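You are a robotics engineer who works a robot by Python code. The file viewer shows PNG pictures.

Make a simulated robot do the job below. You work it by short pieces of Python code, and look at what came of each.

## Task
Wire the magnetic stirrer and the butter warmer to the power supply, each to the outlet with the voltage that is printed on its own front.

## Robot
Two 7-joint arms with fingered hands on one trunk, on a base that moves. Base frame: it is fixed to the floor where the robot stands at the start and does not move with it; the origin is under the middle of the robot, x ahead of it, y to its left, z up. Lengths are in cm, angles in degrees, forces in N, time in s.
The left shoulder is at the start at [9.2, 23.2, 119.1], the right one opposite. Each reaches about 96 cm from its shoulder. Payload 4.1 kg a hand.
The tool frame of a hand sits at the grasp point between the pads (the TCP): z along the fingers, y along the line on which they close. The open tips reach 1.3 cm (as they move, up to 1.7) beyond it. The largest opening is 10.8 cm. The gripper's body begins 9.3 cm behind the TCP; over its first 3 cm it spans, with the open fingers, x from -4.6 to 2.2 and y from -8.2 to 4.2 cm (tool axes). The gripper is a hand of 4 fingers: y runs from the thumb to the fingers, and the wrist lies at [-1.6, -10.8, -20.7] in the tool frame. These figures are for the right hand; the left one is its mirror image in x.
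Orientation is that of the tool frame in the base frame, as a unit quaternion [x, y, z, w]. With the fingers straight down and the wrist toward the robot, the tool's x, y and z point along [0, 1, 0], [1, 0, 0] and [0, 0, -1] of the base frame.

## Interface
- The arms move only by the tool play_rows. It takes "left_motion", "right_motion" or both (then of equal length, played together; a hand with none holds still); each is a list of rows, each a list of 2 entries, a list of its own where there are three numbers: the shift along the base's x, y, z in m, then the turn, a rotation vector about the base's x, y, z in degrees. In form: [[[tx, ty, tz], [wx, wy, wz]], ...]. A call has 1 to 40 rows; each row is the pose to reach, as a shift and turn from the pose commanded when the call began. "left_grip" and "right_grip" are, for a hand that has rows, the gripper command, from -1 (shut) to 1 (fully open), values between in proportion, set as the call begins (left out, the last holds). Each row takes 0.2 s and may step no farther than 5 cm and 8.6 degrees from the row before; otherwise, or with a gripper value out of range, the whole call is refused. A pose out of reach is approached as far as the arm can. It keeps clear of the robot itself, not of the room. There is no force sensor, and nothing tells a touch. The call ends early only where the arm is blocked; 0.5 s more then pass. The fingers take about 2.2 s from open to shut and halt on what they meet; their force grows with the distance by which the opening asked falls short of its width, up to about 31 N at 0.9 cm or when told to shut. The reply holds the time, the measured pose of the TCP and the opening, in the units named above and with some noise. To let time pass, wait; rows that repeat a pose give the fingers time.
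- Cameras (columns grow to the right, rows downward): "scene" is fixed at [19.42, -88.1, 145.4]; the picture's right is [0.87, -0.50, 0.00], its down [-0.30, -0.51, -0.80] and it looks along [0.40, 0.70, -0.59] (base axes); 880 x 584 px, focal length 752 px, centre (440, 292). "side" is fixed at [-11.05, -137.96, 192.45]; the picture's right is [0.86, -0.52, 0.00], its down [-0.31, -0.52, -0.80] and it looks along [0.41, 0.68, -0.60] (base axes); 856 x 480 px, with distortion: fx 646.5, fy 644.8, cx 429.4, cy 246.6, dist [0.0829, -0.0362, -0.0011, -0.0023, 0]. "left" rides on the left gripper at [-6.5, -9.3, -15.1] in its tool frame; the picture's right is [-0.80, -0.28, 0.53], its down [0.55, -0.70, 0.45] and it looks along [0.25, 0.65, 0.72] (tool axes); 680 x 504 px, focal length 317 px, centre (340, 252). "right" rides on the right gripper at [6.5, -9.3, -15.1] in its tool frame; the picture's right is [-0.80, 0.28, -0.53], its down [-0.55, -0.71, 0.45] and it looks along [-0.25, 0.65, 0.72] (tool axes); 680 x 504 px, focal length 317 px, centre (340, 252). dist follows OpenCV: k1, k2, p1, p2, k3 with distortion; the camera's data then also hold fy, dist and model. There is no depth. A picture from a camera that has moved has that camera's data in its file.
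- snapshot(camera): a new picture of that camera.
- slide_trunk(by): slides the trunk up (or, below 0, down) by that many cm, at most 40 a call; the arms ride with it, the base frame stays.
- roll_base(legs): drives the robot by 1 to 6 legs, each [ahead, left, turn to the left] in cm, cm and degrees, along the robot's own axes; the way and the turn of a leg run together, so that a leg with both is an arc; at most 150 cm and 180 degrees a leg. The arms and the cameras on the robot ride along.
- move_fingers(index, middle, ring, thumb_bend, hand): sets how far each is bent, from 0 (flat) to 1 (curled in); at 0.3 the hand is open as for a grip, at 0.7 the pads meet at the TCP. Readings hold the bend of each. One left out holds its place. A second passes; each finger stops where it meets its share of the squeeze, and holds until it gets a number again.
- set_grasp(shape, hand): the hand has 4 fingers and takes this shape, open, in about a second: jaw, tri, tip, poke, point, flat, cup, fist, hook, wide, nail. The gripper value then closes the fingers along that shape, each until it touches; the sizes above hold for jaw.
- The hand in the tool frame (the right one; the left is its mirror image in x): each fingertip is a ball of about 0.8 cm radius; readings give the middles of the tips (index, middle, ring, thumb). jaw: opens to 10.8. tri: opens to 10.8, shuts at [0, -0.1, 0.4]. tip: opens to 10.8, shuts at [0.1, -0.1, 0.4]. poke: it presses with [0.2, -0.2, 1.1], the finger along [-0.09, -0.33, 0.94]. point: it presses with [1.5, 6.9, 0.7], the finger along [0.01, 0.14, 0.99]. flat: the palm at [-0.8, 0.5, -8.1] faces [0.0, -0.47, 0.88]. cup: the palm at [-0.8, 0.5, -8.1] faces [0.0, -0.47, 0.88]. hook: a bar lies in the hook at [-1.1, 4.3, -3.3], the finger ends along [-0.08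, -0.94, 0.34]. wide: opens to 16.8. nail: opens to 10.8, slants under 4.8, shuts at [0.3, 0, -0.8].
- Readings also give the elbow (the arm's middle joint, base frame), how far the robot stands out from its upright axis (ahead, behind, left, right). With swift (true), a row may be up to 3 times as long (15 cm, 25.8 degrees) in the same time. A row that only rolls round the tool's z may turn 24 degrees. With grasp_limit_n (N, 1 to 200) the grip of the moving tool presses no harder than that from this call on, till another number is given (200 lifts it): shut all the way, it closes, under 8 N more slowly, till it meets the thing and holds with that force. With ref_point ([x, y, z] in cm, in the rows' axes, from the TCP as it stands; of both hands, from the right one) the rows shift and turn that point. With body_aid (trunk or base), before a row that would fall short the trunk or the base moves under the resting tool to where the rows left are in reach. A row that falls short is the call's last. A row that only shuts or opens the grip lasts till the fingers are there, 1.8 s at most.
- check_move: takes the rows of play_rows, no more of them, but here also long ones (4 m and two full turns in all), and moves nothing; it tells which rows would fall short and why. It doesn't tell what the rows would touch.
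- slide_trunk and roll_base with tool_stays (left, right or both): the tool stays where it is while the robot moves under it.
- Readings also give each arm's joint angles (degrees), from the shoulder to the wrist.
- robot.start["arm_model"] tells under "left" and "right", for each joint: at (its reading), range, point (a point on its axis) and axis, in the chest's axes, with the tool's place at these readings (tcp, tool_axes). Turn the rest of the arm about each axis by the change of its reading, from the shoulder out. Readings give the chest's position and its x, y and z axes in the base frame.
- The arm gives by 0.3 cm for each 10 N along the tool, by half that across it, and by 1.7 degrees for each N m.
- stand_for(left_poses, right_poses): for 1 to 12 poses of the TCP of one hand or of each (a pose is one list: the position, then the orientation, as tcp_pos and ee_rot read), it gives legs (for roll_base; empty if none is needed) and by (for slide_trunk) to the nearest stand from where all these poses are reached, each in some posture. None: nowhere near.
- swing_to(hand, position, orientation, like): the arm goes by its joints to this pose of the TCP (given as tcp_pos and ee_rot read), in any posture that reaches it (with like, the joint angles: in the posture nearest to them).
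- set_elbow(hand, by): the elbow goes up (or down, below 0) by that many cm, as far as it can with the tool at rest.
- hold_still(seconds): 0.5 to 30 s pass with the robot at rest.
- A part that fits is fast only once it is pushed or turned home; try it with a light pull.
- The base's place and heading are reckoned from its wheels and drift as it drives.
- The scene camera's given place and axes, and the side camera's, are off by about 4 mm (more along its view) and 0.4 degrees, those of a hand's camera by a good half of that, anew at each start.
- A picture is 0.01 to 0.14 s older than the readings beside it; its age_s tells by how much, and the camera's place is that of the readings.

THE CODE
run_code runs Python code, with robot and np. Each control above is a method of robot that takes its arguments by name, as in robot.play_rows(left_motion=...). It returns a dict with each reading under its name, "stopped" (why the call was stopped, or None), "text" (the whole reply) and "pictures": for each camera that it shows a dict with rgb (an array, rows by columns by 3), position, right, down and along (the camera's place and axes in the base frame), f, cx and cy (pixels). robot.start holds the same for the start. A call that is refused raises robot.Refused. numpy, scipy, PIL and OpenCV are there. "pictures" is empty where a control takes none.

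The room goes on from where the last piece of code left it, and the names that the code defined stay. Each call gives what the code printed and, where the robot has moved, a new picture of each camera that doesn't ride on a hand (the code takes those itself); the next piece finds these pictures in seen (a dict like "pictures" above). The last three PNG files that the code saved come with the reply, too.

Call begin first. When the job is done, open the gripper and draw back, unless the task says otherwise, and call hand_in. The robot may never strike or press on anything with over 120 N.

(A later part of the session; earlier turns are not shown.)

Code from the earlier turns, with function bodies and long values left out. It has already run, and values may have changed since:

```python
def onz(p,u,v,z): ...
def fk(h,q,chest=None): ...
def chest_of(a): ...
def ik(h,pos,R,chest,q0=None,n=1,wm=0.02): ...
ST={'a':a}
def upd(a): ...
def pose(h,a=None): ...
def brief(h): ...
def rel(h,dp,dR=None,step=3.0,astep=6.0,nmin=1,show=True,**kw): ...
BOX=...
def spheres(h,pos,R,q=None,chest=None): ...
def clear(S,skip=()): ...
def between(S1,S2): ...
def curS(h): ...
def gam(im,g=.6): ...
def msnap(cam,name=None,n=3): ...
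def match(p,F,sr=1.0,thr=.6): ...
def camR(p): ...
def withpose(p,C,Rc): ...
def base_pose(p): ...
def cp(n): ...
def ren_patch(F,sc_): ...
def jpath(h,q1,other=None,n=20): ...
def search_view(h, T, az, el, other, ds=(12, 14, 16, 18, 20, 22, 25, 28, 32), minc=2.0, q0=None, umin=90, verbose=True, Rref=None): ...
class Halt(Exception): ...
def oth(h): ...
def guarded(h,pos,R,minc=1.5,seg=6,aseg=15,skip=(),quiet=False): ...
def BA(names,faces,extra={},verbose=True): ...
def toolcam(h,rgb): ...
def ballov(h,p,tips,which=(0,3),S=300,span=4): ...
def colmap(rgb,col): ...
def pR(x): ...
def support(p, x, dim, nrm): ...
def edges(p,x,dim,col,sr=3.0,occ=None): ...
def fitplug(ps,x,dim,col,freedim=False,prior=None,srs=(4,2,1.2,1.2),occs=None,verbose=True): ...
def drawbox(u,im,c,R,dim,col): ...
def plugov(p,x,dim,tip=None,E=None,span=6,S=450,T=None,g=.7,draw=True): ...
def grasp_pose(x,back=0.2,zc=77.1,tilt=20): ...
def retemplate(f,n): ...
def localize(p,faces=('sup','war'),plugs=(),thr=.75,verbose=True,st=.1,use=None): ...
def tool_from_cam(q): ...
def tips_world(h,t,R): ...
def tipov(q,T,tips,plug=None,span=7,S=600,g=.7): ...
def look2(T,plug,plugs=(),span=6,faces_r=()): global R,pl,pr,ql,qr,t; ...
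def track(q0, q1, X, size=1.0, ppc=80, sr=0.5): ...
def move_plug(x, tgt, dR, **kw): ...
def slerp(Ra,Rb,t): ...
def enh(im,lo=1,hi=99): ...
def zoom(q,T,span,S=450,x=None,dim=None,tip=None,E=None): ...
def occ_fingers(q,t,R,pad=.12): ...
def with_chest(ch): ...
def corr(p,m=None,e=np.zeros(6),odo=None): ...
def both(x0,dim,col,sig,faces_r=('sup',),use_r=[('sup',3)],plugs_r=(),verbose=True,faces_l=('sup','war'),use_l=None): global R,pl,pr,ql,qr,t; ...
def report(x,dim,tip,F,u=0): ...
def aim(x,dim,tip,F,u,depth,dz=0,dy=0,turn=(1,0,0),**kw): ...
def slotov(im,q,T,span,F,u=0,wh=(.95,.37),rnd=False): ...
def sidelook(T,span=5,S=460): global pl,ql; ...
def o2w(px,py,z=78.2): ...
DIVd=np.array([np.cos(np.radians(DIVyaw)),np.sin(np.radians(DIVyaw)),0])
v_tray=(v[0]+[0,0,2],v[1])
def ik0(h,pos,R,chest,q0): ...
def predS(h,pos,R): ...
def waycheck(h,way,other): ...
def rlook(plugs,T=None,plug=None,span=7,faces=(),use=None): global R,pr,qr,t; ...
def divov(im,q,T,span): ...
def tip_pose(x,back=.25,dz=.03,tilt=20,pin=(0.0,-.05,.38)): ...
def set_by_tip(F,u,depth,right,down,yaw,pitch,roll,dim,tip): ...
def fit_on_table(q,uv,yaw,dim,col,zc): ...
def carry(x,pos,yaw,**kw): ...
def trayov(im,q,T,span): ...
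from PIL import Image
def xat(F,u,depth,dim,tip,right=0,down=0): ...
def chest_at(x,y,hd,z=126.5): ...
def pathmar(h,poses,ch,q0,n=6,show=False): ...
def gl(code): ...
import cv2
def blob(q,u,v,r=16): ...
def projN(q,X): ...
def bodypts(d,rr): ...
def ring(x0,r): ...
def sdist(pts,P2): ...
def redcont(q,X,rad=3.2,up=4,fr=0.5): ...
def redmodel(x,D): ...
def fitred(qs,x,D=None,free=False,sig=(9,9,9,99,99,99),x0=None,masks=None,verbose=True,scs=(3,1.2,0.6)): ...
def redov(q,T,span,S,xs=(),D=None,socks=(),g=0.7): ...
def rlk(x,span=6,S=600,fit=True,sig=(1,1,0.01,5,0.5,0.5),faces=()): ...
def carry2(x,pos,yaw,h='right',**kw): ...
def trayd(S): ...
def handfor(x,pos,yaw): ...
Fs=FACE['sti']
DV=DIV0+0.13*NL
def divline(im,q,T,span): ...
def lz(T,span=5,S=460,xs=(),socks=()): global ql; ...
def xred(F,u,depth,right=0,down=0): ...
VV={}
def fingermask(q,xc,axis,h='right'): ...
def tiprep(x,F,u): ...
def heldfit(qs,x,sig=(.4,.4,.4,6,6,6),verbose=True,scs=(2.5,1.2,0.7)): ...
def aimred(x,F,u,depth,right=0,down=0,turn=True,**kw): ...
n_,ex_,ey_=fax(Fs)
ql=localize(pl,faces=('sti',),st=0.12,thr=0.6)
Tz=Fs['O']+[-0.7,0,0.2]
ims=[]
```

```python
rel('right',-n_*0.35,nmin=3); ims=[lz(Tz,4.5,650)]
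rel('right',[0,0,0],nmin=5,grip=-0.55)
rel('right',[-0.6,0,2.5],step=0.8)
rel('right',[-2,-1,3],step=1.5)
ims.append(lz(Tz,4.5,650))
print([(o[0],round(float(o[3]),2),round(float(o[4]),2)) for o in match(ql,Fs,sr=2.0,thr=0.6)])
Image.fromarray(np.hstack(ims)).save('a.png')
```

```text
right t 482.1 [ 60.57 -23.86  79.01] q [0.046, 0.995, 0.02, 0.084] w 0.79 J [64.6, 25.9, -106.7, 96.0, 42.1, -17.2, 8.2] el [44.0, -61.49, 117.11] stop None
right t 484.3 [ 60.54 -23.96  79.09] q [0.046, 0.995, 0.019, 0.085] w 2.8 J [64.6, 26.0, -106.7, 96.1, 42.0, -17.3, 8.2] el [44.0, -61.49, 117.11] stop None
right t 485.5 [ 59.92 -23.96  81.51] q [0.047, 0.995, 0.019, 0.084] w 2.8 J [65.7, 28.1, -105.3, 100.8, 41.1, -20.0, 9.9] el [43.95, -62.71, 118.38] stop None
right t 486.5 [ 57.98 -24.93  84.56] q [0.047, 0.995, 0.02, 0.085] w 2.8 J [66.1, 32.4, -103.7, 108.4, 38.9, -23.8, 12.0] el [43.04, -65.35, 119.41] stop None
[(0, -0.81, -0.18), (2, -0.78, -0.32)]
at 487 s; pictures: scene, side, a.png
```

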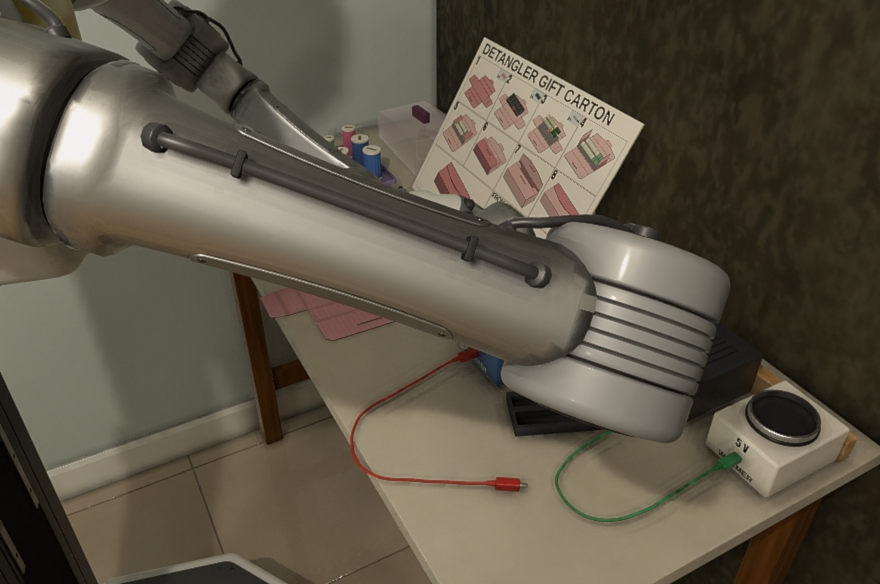

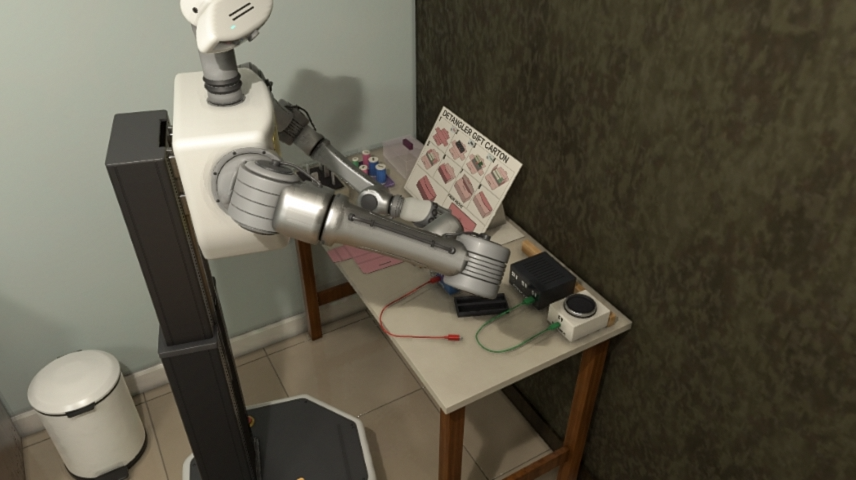

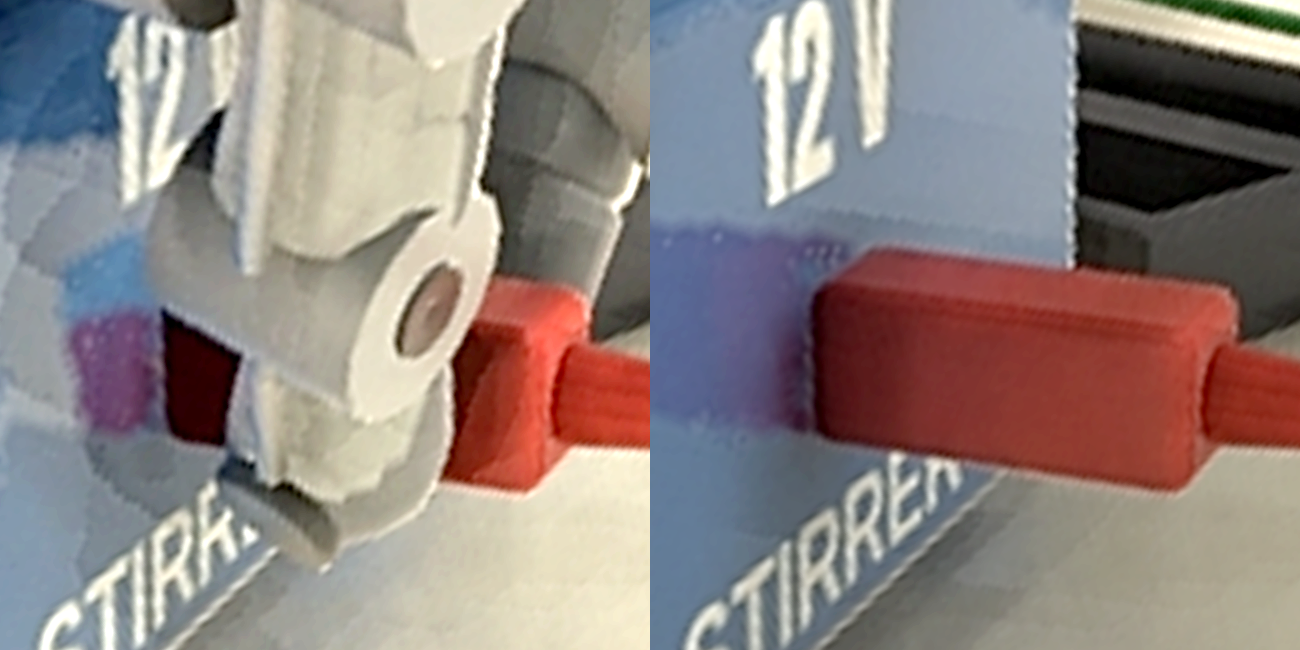

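```python
X=onz(seen['scene'],507,484,76.75); X0=onz(seen['scene'],523,485,76.75); print(X,X0)
x2=np.array([54.7,-42.9,76.71,-36,0,0])
gp=tip_pose(x2,back=0.2,dz=0.45,tilt=10)
guarded('right',[54,-33,85.5],slerp(pose('right')[1],gp[1],0.5))
guarded('right',gp[0]+[0,0,5],gp[1])
qr,x2,im1=rlk(x2,sig=(1,1,0.01,10,0.5,0.5))
Fs['O']=Fs['O']+n_*0.29
vg=search_view('left',Fs['O']+[-0.3,0,0],88,40,curS('right'),ds=(12,14,16),minc=2.5,q0=ST['a']['left_joint angles'])
pl_,Rl=pose('left')
waycheck('left',[((pl_+vg[0])/2+[0,0,3],slerp(Rl,vg[1],0.5)),(vg[0],vg[1])],curS('right'))
Image.fromarray(im1).save('a.png')
```

```text
[ 54.016 -43.244  76.75 ] [ 55.519 -44.272  76.75 ]
right t 488.4 [ 54.09 -33.07  85.62] q [0.176, 0.98, 0.006, 0.088] w 2.8 J [52.6, 45.3, -95.4, 120.2, 22.8, -34.9, 23.4] el [34.22, -72.74, 115.99] stop None
  min clearance 4.6 now (np.float64(6.6), 'stirrer', 3) 12.7
right t 490.2 [ 54.69 -42.86  82.41] q [0.309, 0.947, -0.009, 0.089] w 2.8 J [40.8, 53.3, -87.4, 117.2, 15.1, -33.9, 29.5] el [26.74, -76.59, 114.28] stop None
  min clearance 4.1 now (np.float64(4.1), 'tray', 0) 20.7
x [ 54.44 -43.08  76.71 -34.21  -0.05  -0.04] d [2.736 1.144 1.125] 0.405 0.242 inl 153 / 192 rms 0.26
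tips in plug frame (index, thumb) [[0.15, 2.48, 5.56], [0.13, -1.6, 5.57]] z [82.26 82.29]
az 88 el 40 d 12 (540, 90) 30 ang 60 pos [ 68.7 -32.2  87.3] clear 3.7 ('stirrer', 17) 4.6 margin 50 [  54.   45.  -97.   87. -106.  -22.   90.] el [ 58.  13. 117.]
[ 70.  -23.4  89.6] (np.float64(3.6), 'stirrer', 1) 12.2 margin 46 [  27.   53.  -63.   95. -118.  -15.  110.] elbow [ 47.  23. 110.]
[ 68.7 -32.2  87.3] (np.float64(3.7), 'stirrer', 17) 4.6 margin 33 [  45.   46.  -79.   89. -131.  -10.  107.] elbow [ 55.  16. 113.]
at 490 s; pictures: scene, side, a.png
```

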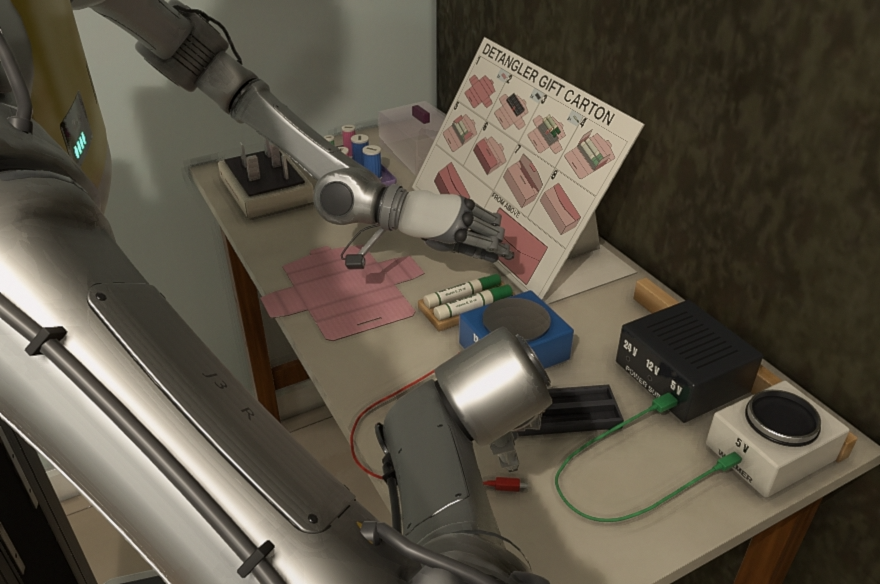

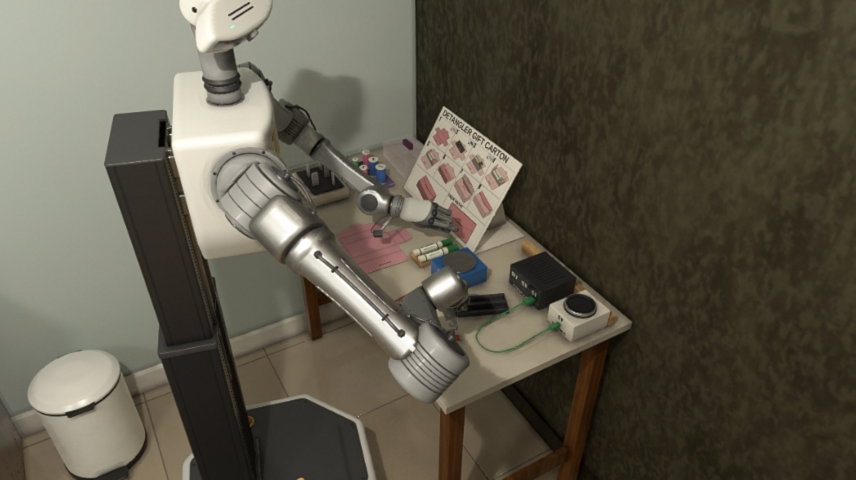

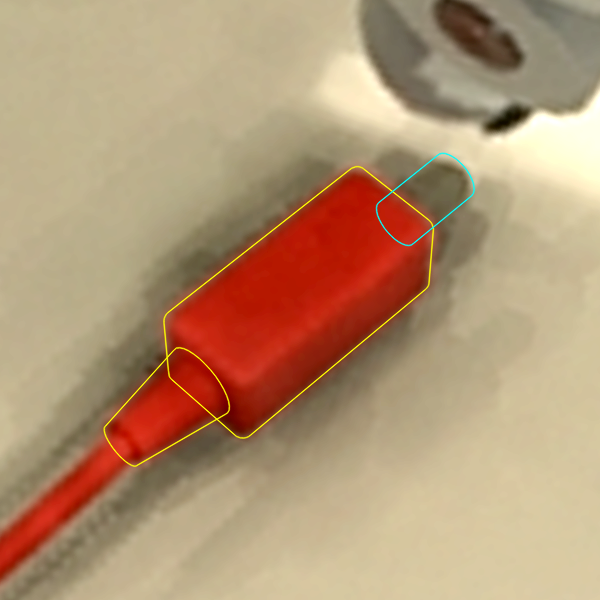

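```python
pl_,Rl=pose('left'); wayG=[((pl_+vg[0])/2+[0,0,3.5],slerp(Rl,vg[1],0.5)),(vg[0],vg[1])]
for p_,R_ in wayG: guarded('left',p_,R_)
pl=msnap('left','G1'); ql=corr(pl); print(ql['position'])
xs=xred(Fs,0,0.88); xs2=heldfit([ql],xs,sig=(.3,.02,.02,3,3,20)); tiprep(xs2,Fs,0)
Image.fromarray(np.hstack([zoom(ql,Fs['O']+[-1,0,0],5,700),zoom(ql,Fs['O']+[-1,0,0],14,700)])).save('a.png')
```

```text
left t 492.8 [ 69.97 -23.29  90.19] q [0.838, -0.051, 0.502, 0.207] w 2.16 J [27.2, 53.6, -62.9, 96.5, -117.0, -15.4, 109.5] el [46.86, 23.37, 110.88] stop None
  min clearance 3.5 now (np.float64(5.9), 'stirrer', 2) 12.4
left t 495.8 [ 68.42 -32.43  87.32] q [0.754, -0.285, 0.571, 0.155] w 2.16 J [44.1, 45.9, -78.5, 90.0, -129.6, -9.5, 104.5] el [54.57, 15.54, 113.16] stop None
  min clearance 3.6 now (np.float64(3.6), 'stirrer', 17) 4.4
[ 61.398 -15.09   86.42 ]
x [ 60.93 -23.95  78.77  -5.04   3.34  -7.9 ] inl 251 out 60 / 547
tip: depth 1.12 right 0.17 down 0.05 | yaw -4.1 pitch 3.3 roll -7.9
at 496 s; pictures: scene, side, a.png
```

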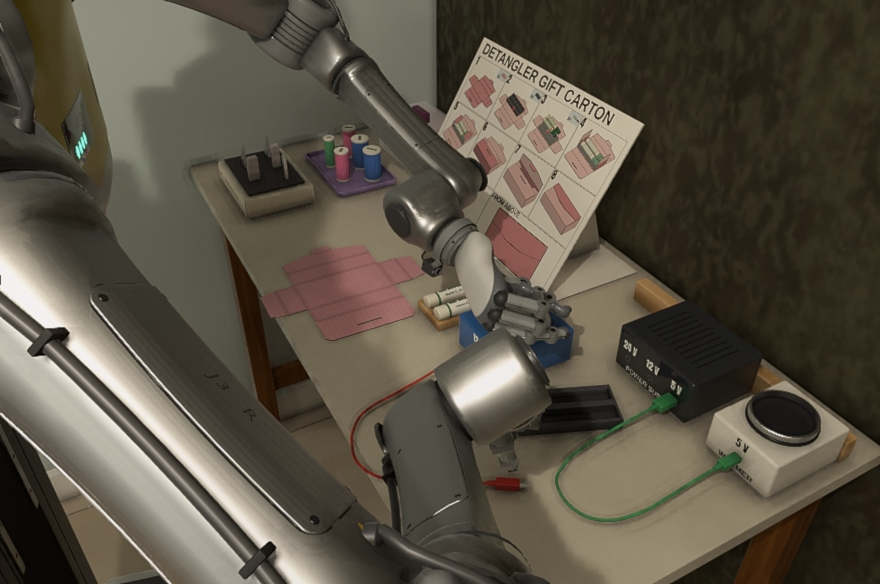

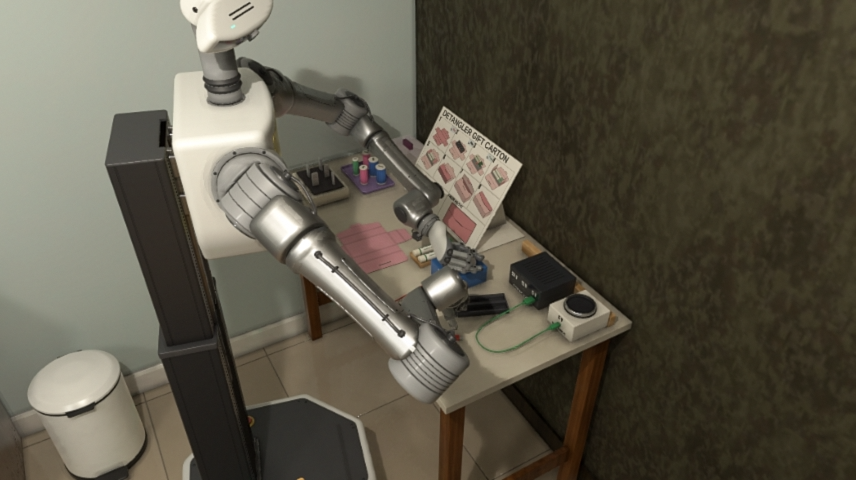

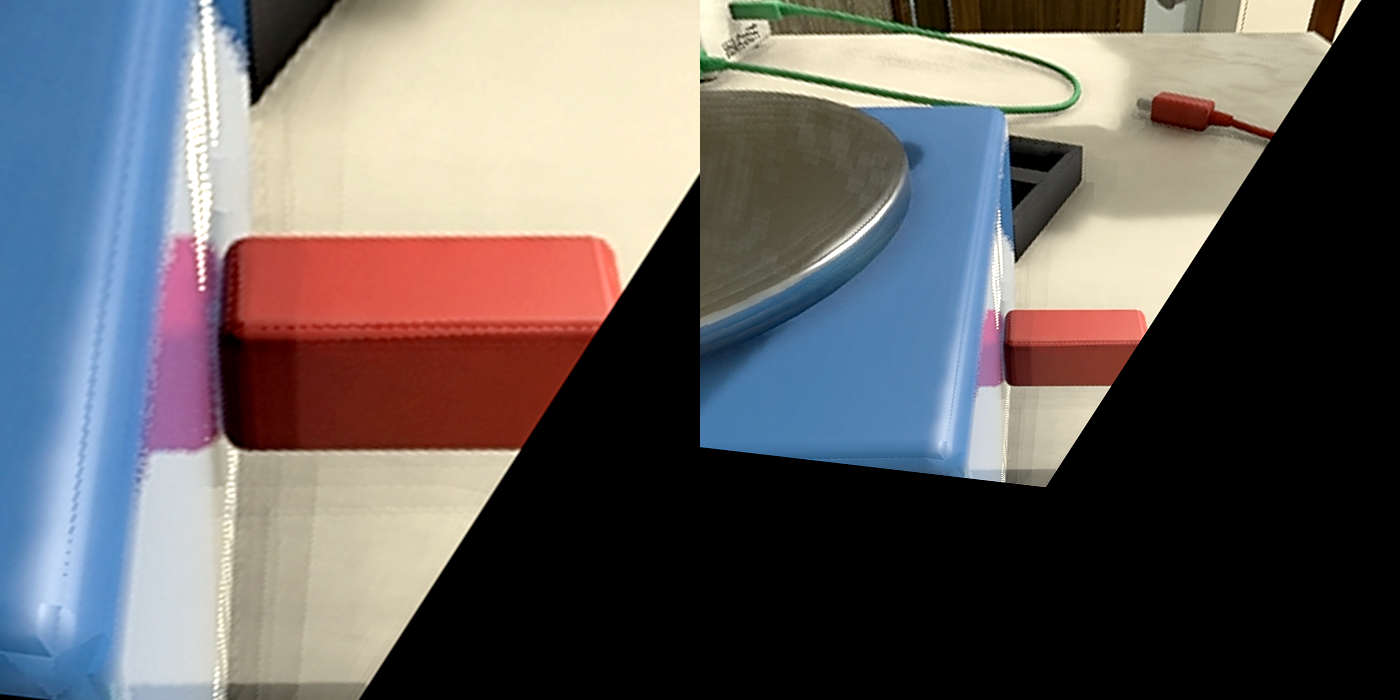

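```python
guarded('left',wayG[0][0]+[-2,2,2],wayG[0][1])
guarded('left',[63,-15,94],slerp(wayG[0][1],VV[23][1] if 23 in VV else v_tray[1],0.6))
gp=tip_pose(x2,back=0.3,dz=0.45,tilt=20)
guarded('right',gp[0]+[0,0,4.5],gp[1])
rel('right',[0,0,0],nmin=4,grip=-0.66,grasp_limit_n=8)
qr,x2,im1=rlk(x2,sig=(1,1,0.01,10,0.5,0.5))
Image.fromarray(im1).save('a.png')
```

```text
left t 498.3 [ 68.18 -21.23  91.94] q [0.842, -0.049, 0.496, 0.207] w 2.16 J [23.4, 57.2, -59.4, 102.3, -115.3, -13.4, 107.6] el [45.04, 26.12, 111.82] stop None
  min clearance 5.2 now (np.float64(7.7), 'stirrer', 1) 14.2
left t 502.3 [ 63.13 -14.93  94.06] q [0.838, 0.264, 0.468, 0.095] w 2.16 J [-23.0, -1.1, -0.8, 122.3, -139.6, 27.5, 91.2] el [11.1, 2.87, 95.23] stop None
  min clearance 8.5 now (np.float64(11.0), 'stirrer', 1) 17.8
right t 503.7 [ 54.26 -42.71  81.9 ] q [0.283, 0.943, -0.028, 0.172] w 2.8 J [35.1, 51.5, -85.7, 116.9, 0.7, -37.3, 28.9] el [24.43, -75.31, 111.77] stop None
  min clearance 3.9 now (np.float64(3.9), 'tray', 0) 17.7
right t 505.5 [ 54.22 -42.76  81.91] q [0.283, 0.943, -0.028, 0.172] w 1.82 J [35.1, 51.5, -85.7, 116.9, 0.7, -37.3, 28.9] el [24.15, -75.7, 111.92] stop None
x [ 54.35 -43.13  76.71 -34.2   -0.09  -0.05] d [2.736 1.144 1.125] 0.405 0.242 inl 146 / 209 rms 0.22
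tips in plug frame (index, thumb) [[-0.17, 1.97, 5.03], [-0.21, -1.42, 4.88]] z [81.74 81.59]
at 506 s; pictures: scene, side, a.png
```

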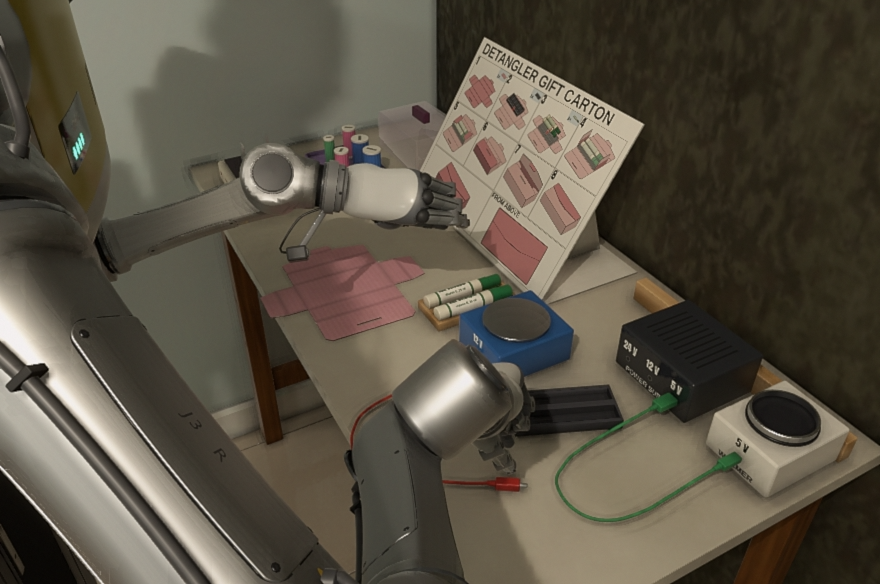

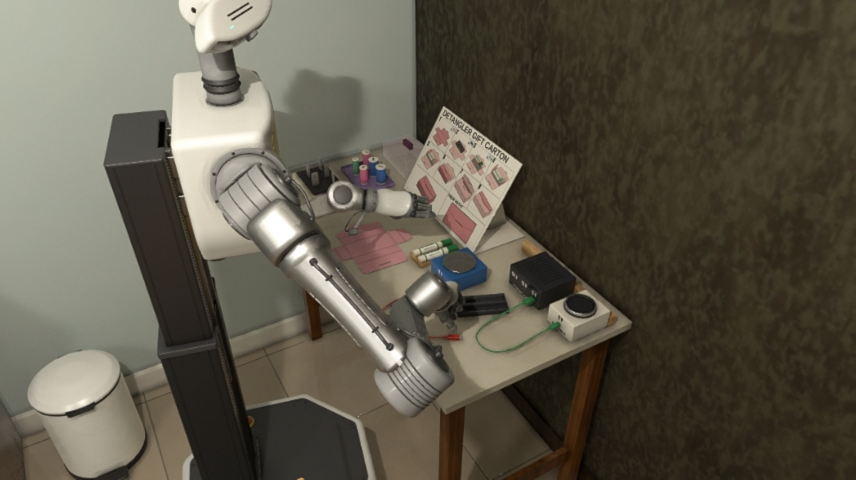

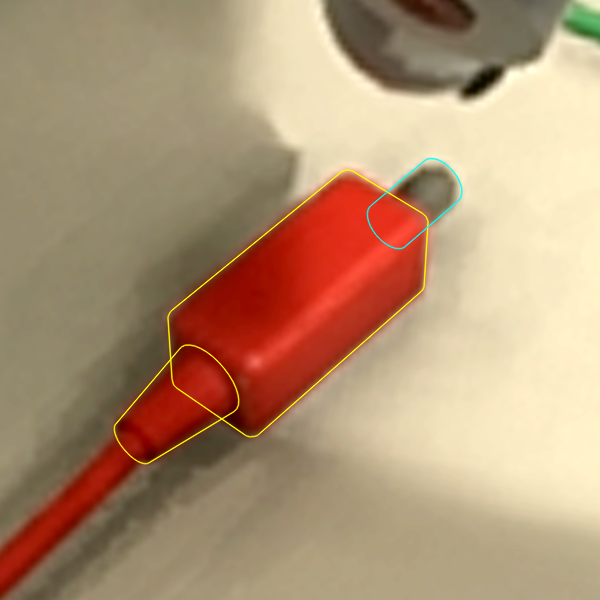

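```python
Rp=pR(x2)
rel('right',Rp@np.array([-0.15,-0.24,0])+[0,0,-3.2],step=1.1)
qr,xr,im1=rlk(x2,fit=False)
rel('right',[0,0,-1.0],step=0.4)
qr,xr,im2=rlk(x2,fit=False); print(ST['a']['right_fingertips'])
Image.fromarray(np.hstack([im1,im2])).save('a.png')
```

```text
right t 506.5 [ 53.86 -42.69  78.58] q [0.283, 0.943, -0.028, 0.172] w 1.82 J [31.8, 49.3, -84.9, 111.9, -2.0, -34.3, 28.4] el [23.23, -74.58, 109.71] stop None
tips in plug frame (index, thumb) [[-0.4, 1.79, 1.76], [-0.44, -1.59, 1.6]] z [78.46 78.31]
right t 507.5 [ 53.83 -42.65  77.59] q [0.283, 0.943, -0.028, 0.172] w 1.82 J [31.0, 48.5, -84.6, 110.3, -2.6, -33.4, 28.2] el [23.0, -74.21, 108.65] stop None
tips in plug frame (index, thumb) [[-0.47, 1.76, 0.75], [-0.52, -1.63, 0.59]] z [77.45 77.3 ]
[[-0.1, 1.6, 0.37], [-0.89, -0.47, -5.09], [-2.62, -0.73, -6.01], [0.01, -1.79, 0.32]]
at 508 s; pictures: scene, side, a.png
```

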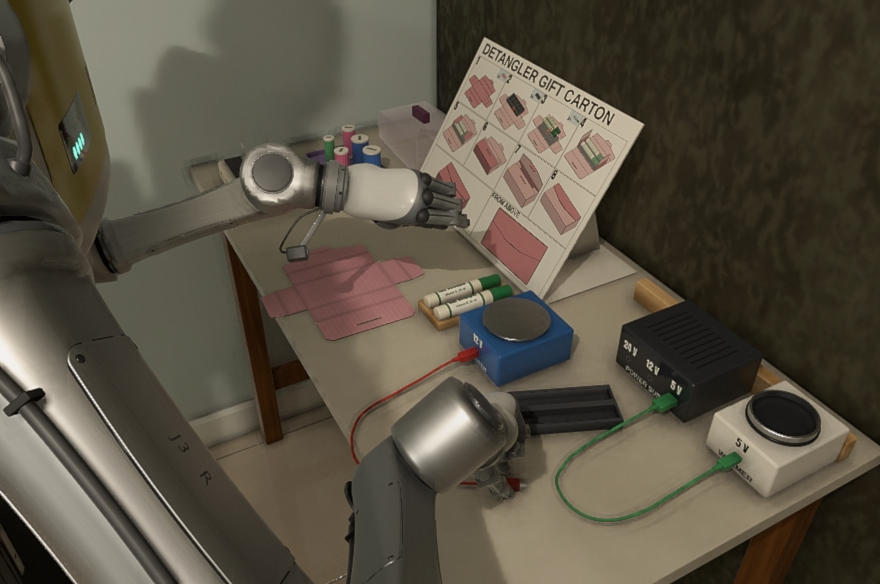

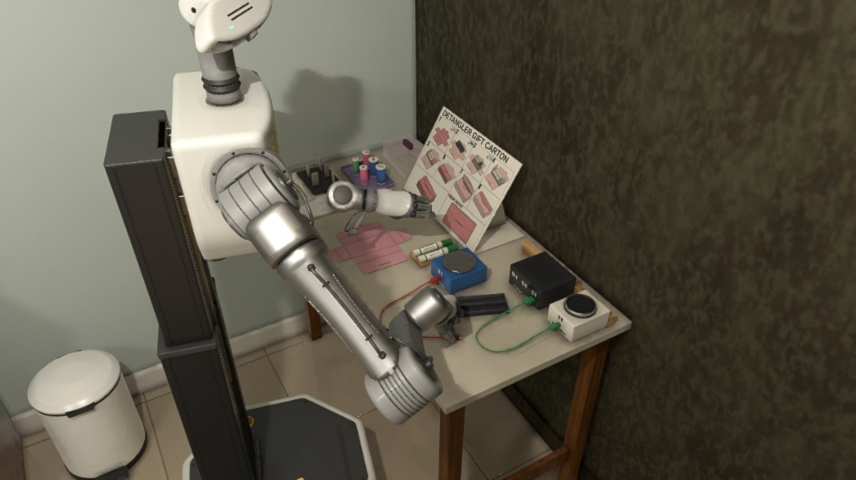

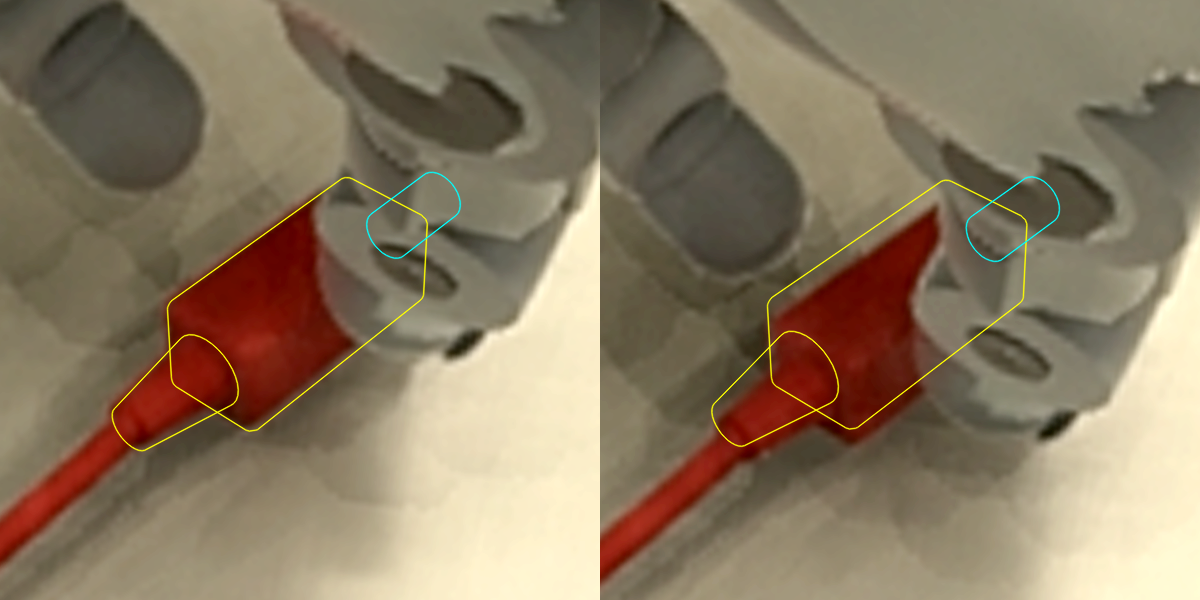

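```python
rel('right',Rp@np.array([0.05,-0.08,0])+[0,0,-0.35],nmin=3)
qr,xr,im0=rlk(x2,fit=False,S=460); print(ST['a']['right_fingertips'])
rel('right',[0,0,0],nmin=6,grip=-1,grasp_limit_n=8)
qr,xr,im1=rlk(x2,fit=False,S=460); print(ST['a']['right_fingertips'])
rel('right',[0,0,1.6],step=0.5)
xg=x2+np.array([0,0,1.5,0,0,0])
qr,xr,im2=rlk(xg,fit=False,S=460); print(ST['a']['right_fingertips'])
Image.fromarray(np.hstack([im0,im1,im2])).save('a.png')
```

```text
right t 508.4 [ 53.81 -42.62  77.51] q [0.284, 0.943, -0.028, 0.172] w 1.83 J [30.8, 48.3, -84.6, 109.8, -2.8, -33.2, 28.2] el [22.67, -73.97, 108.92] stop None
tips in plug frame (index, thumb) [[-0.47, 1.8, 0.63], [-0.52, -1.59, 0.48]] z [77.34 77.19]
[[-0.1, 1.6, 0.37], [-0.89, -0.47, -5.09], [-2.62, -0.73, -6.01], [0.01, -1.79, 0.32]]
right t 510.4 [ 53.78 -42.64  77.5 ] q [0.283, 0.943, -0.028, 0.172] w 0.91 J [30.8, 48.3, -84.6, 109.9, -2.8, -33.2, 28.2] el [22.67, -73.97, 108.92] stop None
tips in plug frame (index, thumb) [[-0.59, 1.31, 0.56], [-0.54, -1.14, 0.56]] z [77.27 77.27]
[[0.03, 1.16, 0.37], [-0.84, -0.34, -5.89], [-2.69, -0.55, -6.74], [-0.01, -1.29, 0.26]]
right t 511.6 [ 53.75 -42.78  79.12] q [0.283, 0.943, -0.028, 0.172] w 0.91 J [31.9, 49.7, -84.8, 112.7, -1.5, -34.7, 28.1] el [23.19, -74.7, 109.88] stop None
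tips in plug frame (index, thumb) [[-0.63, 1.18, 0.67], [-0.57, -1.35, 0.61]] z [78.88 78.82]
[[0.03, 1.16, 0.37], [-0.84, -0.34, -5.89], [-2.69, -0.55, -6.74], [0.0, -1.37, 0.31]]
at 512 s; pictures: scene, side, a.png
```

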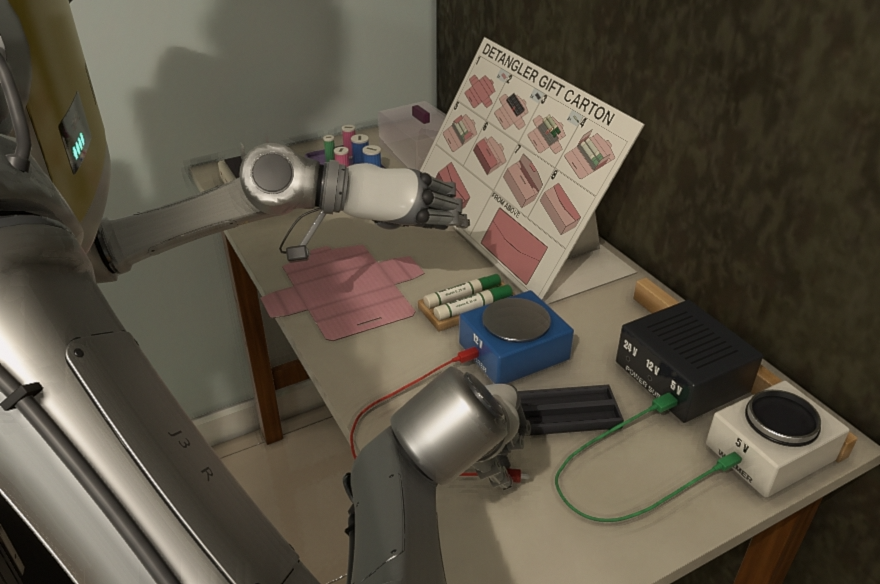

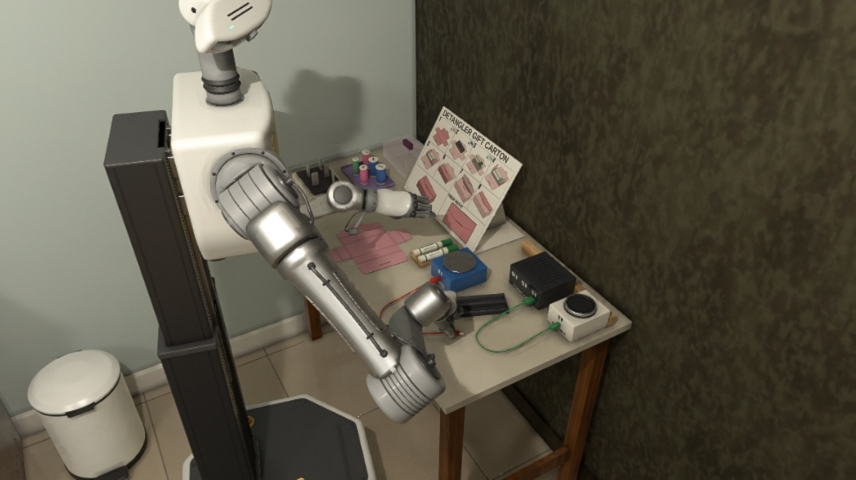

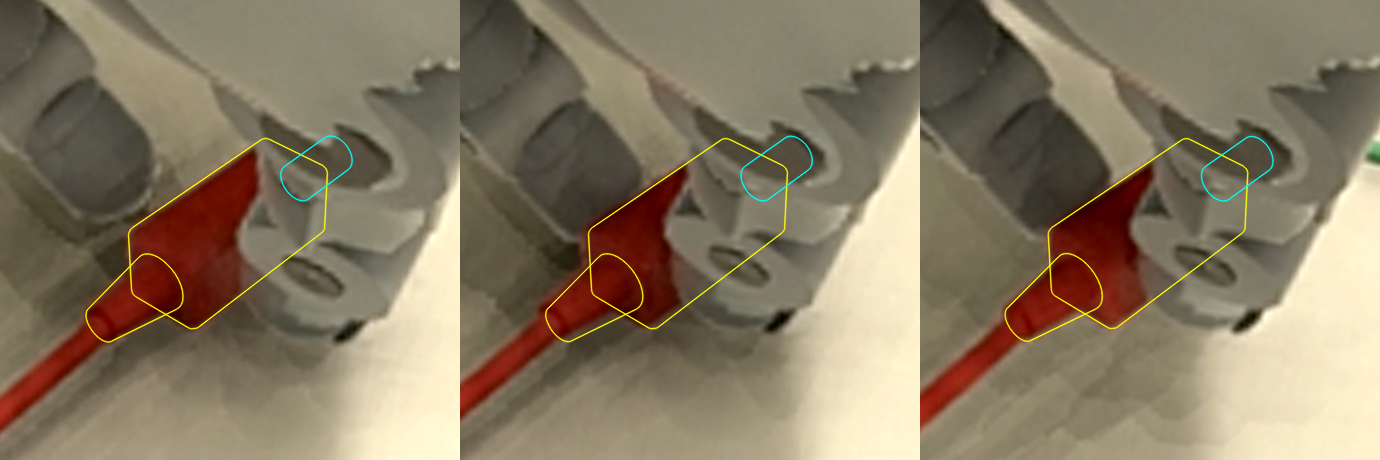

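```python
BOX['stirrer']=([61.9,-29.2,76],[72.3,-18.8,82.3])
wp=[([55.2,-42.5,79.3],-33),([60,-38.5,79.3],-27),(DV+DIVd*5.5+[0,0,1.7],-23.5)]
for pos,yw in wp:
    S=predS('right',*handfor(xg,pos,yw)); c=clear(S,skip=('table','tray')); print(pos,yw,c,trayd(S),between(S,curS('left'))[0])
    assert c[0]>1
    xg=carry(xg,pos,yw,step=0.8,astep=3)
qr,xr,im1=rlk(xg,fit=False); print(ST['a']['right_fingertips'])
Image.fromarray(np.hstack([im1,cv2.resize(gam(qr['rgb'],0.7),(810,600))])).save('a.png')
```

```text
[55.2, -42.5, 79.3] -33 (np.float64(9.1), 'stirrer', 5) (4.03, 3) 17.8
right t 512.5 [ 54.69 -42.18  80.19] q [0.276, 0.945, -0.027, 0.172] w 0.9 J [34.4, 49.6, -85.6, 113.5, 0.9, -35.1, 27.5] el [24.59, -74.78, 110.68] stop None
[60, -38.5, 79.3] -27 (np.float64(3.6), 'stirrer', 5) (1.44, 0) 13.9
right t 514.6 [ 59.46 -38.37  80.16] q [0.224, 0.959, -0.017, 0.172] w 0.75 J [43.6, 43.7, -90.4, 106.9, 8.0, -31.0, 24.6] el [30.4, -72.25, 111.84] stop None
[ 66.196 -36.504  79.24 ] -23.5 (np.float64(1.5), 'stirrer', 5) (1.17, 1) 12.6
right t 516.9 [ 65.71 -36.2   79.93] q [0.198, 0.965, -0.011, 0.172] w 0.83 J [51.7, 37.7, -93.6, 96.7, 17.4, -24.6, 20.9] el [36.59, -69.14, 113.37] stop None
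tips in plug frame (index, thumb) [[-0.43, 1.13, 0.4], [-0.43, -1.32, 0.47]] z [79.64 79.71]
[[0.03, 1.07, 0.5], [-0.88, -0.43, -5.88], [-2.69, -0.55, -6.74], [0.0, -1.37, 0.31]]
at 517 s; pictures: scene, side, a.png
```

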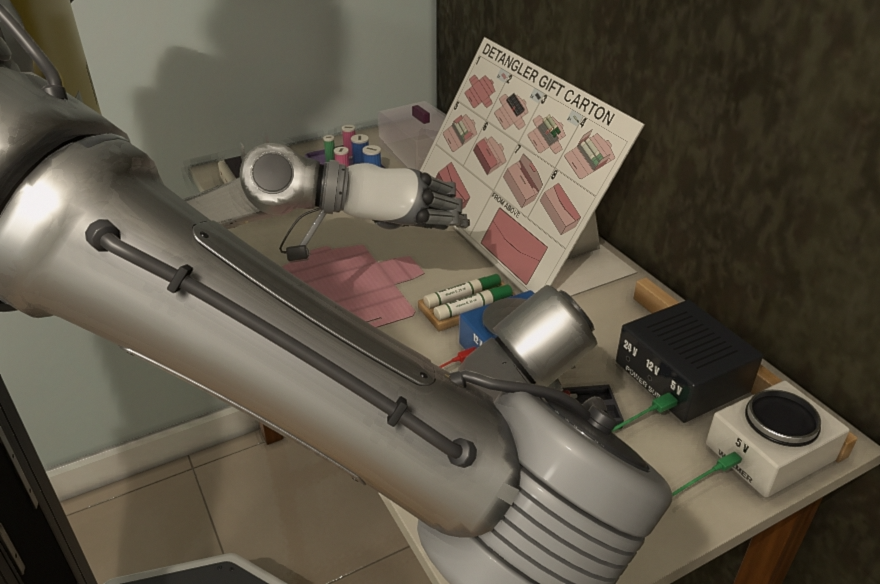

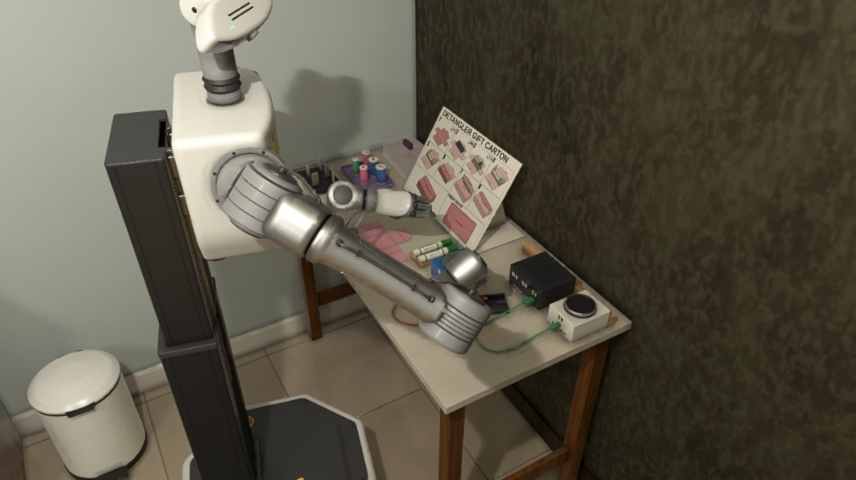

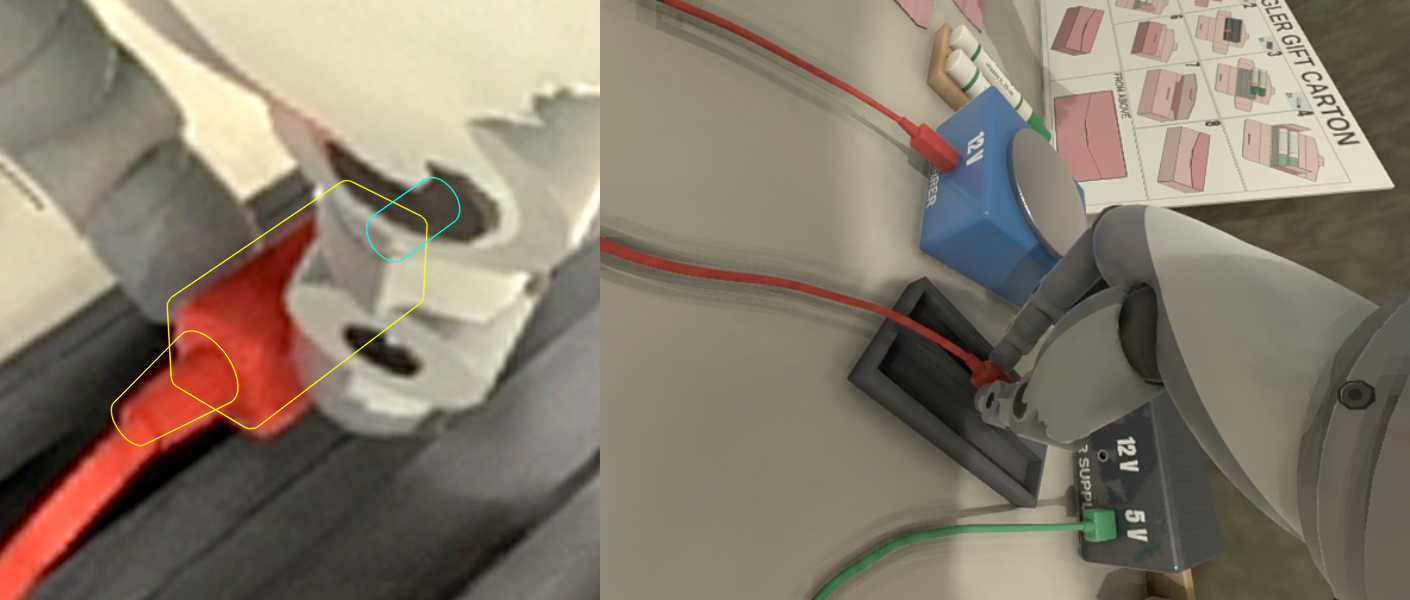

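```python
chN=chest_of(ST['a']); Sr=curS('right')
v=search_view('left',xg[:3]-[0,0,1],25,22,Sr,ds=(20,23,26,28),minc=2.5,q0=[31,26,-88,99,-49,-100,55])
tgt=np.array([62,-10,95.]); Rt=slerp(pose('left')[1],v[1],0.5)
o=ik('left',tgt,Rt,chN,q0=[20,45,-80,118,-55,-90,55]); print(o); qt=o[0][1]
qa=np.array(ST['a']['left_joint angles'])
for t_ in np.linspace(0,1,9):
    qq=qa+(qt-qa)*t_; f_=fk('left',qq,chN); S=spheres('left',f_[0],f_[1],qq,chN)
    print(round(t_,2),np.round(f_[0]),clear(S),between(S,Sr)[0])
```

```text
az 25 el 22 d 26 (590, 170) -15 ang 21 pos [ 62.9 -23.3  90. ] clear 5.1 ('stirrer', 2) 4.1 margin 43 [  2.  20. -56. 100. -77. -62.  55.] el [29. 11. 95.]
[(np.float64(22.10033299467611), array([ -2.256,  48.456, -55.736, 121.9  , -66.092, -56.946,  54.781]), array([ 30.644,  27.26 , 104.14 ]))]
0.0 [ 63. -15.  94.] (np.float64(11.2), 'stirrer', 1) 12.8
0.12 [ 63. -18. 100.] (np.float64(14.9), 'stirrer', 2) 13.5
0.25 [ 62. -20. 104.] (np.float64(18.1), 'stirrer', 2) 15.3
0.38 [ 62. -21. 106.] (np.float64(18.6), 'table', 25) 16.4
0.5 [ 61. -21. 107.] (np.float64(18.3), 'table', 25) 17.2
0.62 [ 61. -20. 106.] (np.float64(15.9), 'misc', 20) 17.2
0.75 [ 62. -18. 103.] (np.float64(14.0), 'misc', 20) 16.8
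0.88 [ 62. -15.  99.] (np.float64(12.8), 'misc', 20) 16.6
1.0 [ 62. -10.  95.] (np.float64(12.5), 'markers', 2) 17.8
at 517 s; pictures: none, as the robot has not moved
```

```python
a=robot.swing_to(hand='left',position=[float(v_) for v_ in tgt],orientation=[float(v_) for v_ in Rt.as_quat()],like=[float(v_) for v_ in qt]); upd(a); brief('left')
guarded('left',v[0]+[0,3,2],v[1]); guarded('left',v[0],v[1]); v_div=v
pl=msnap('left','T2'); ql=localize(pl,faces=('sup','war'),st=0.12,thr=0.7)
Tz=xg[:3]-[0,0,0.8]
Image.fromarray(np.hstack([divline(redov(ql,Tz,6,700,[xg]),ql,Tz,6),cv2.resize(gam(pl['rgb'],0.7),(944,700))])).save('a.png')
```

```text
left t 519.1 [62.03 -9.86 94.97] q [0.799, 0.347, 0.48, 0.107] w 2.16 J [-4.9, 47.4, -52.6, 122.2, -67.0, -54.0, 53.8] el [29.1, 27.1, 104.04] stop None
left t 520.9 [ 62.73 -20.41  91.9 ] q [0.751, 0.432, 0.487, 0.11] w 2.16 J [0.8, 24.3, -56.0, 106.5, -74.9, -63.3, 53.1] el [28.75, 13.37, 95.78] stop None
  min clearance 6.9 now (np.float64(6.9), 'stirrer', 2) 7.4
left t 521.8 [ 62.99 -23.23  90.  ] q [0.754, 0.429, 0.484, 0.115] w 2.16 J [2.7, 21.3, -57.5, 101.1, -76.3, -63.5, 55.7] el [29.76, 11.05, 95.08] stop None
  min clearance 4.1 now (np.float64(5.0), 'stirrer', 2) 4.1
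left e [ 0.069 -0.042 -0.008 -0.07  -0.002  0.02 ] [('sup', 0, 0.95, 0.1), ('sup', 3, 0.86, 0.1), ('war', 0, 0.73, 0.2), ('war', 2, 0.76, 0.3)] []
at 522 s; pictures: scene, side, a.png
```

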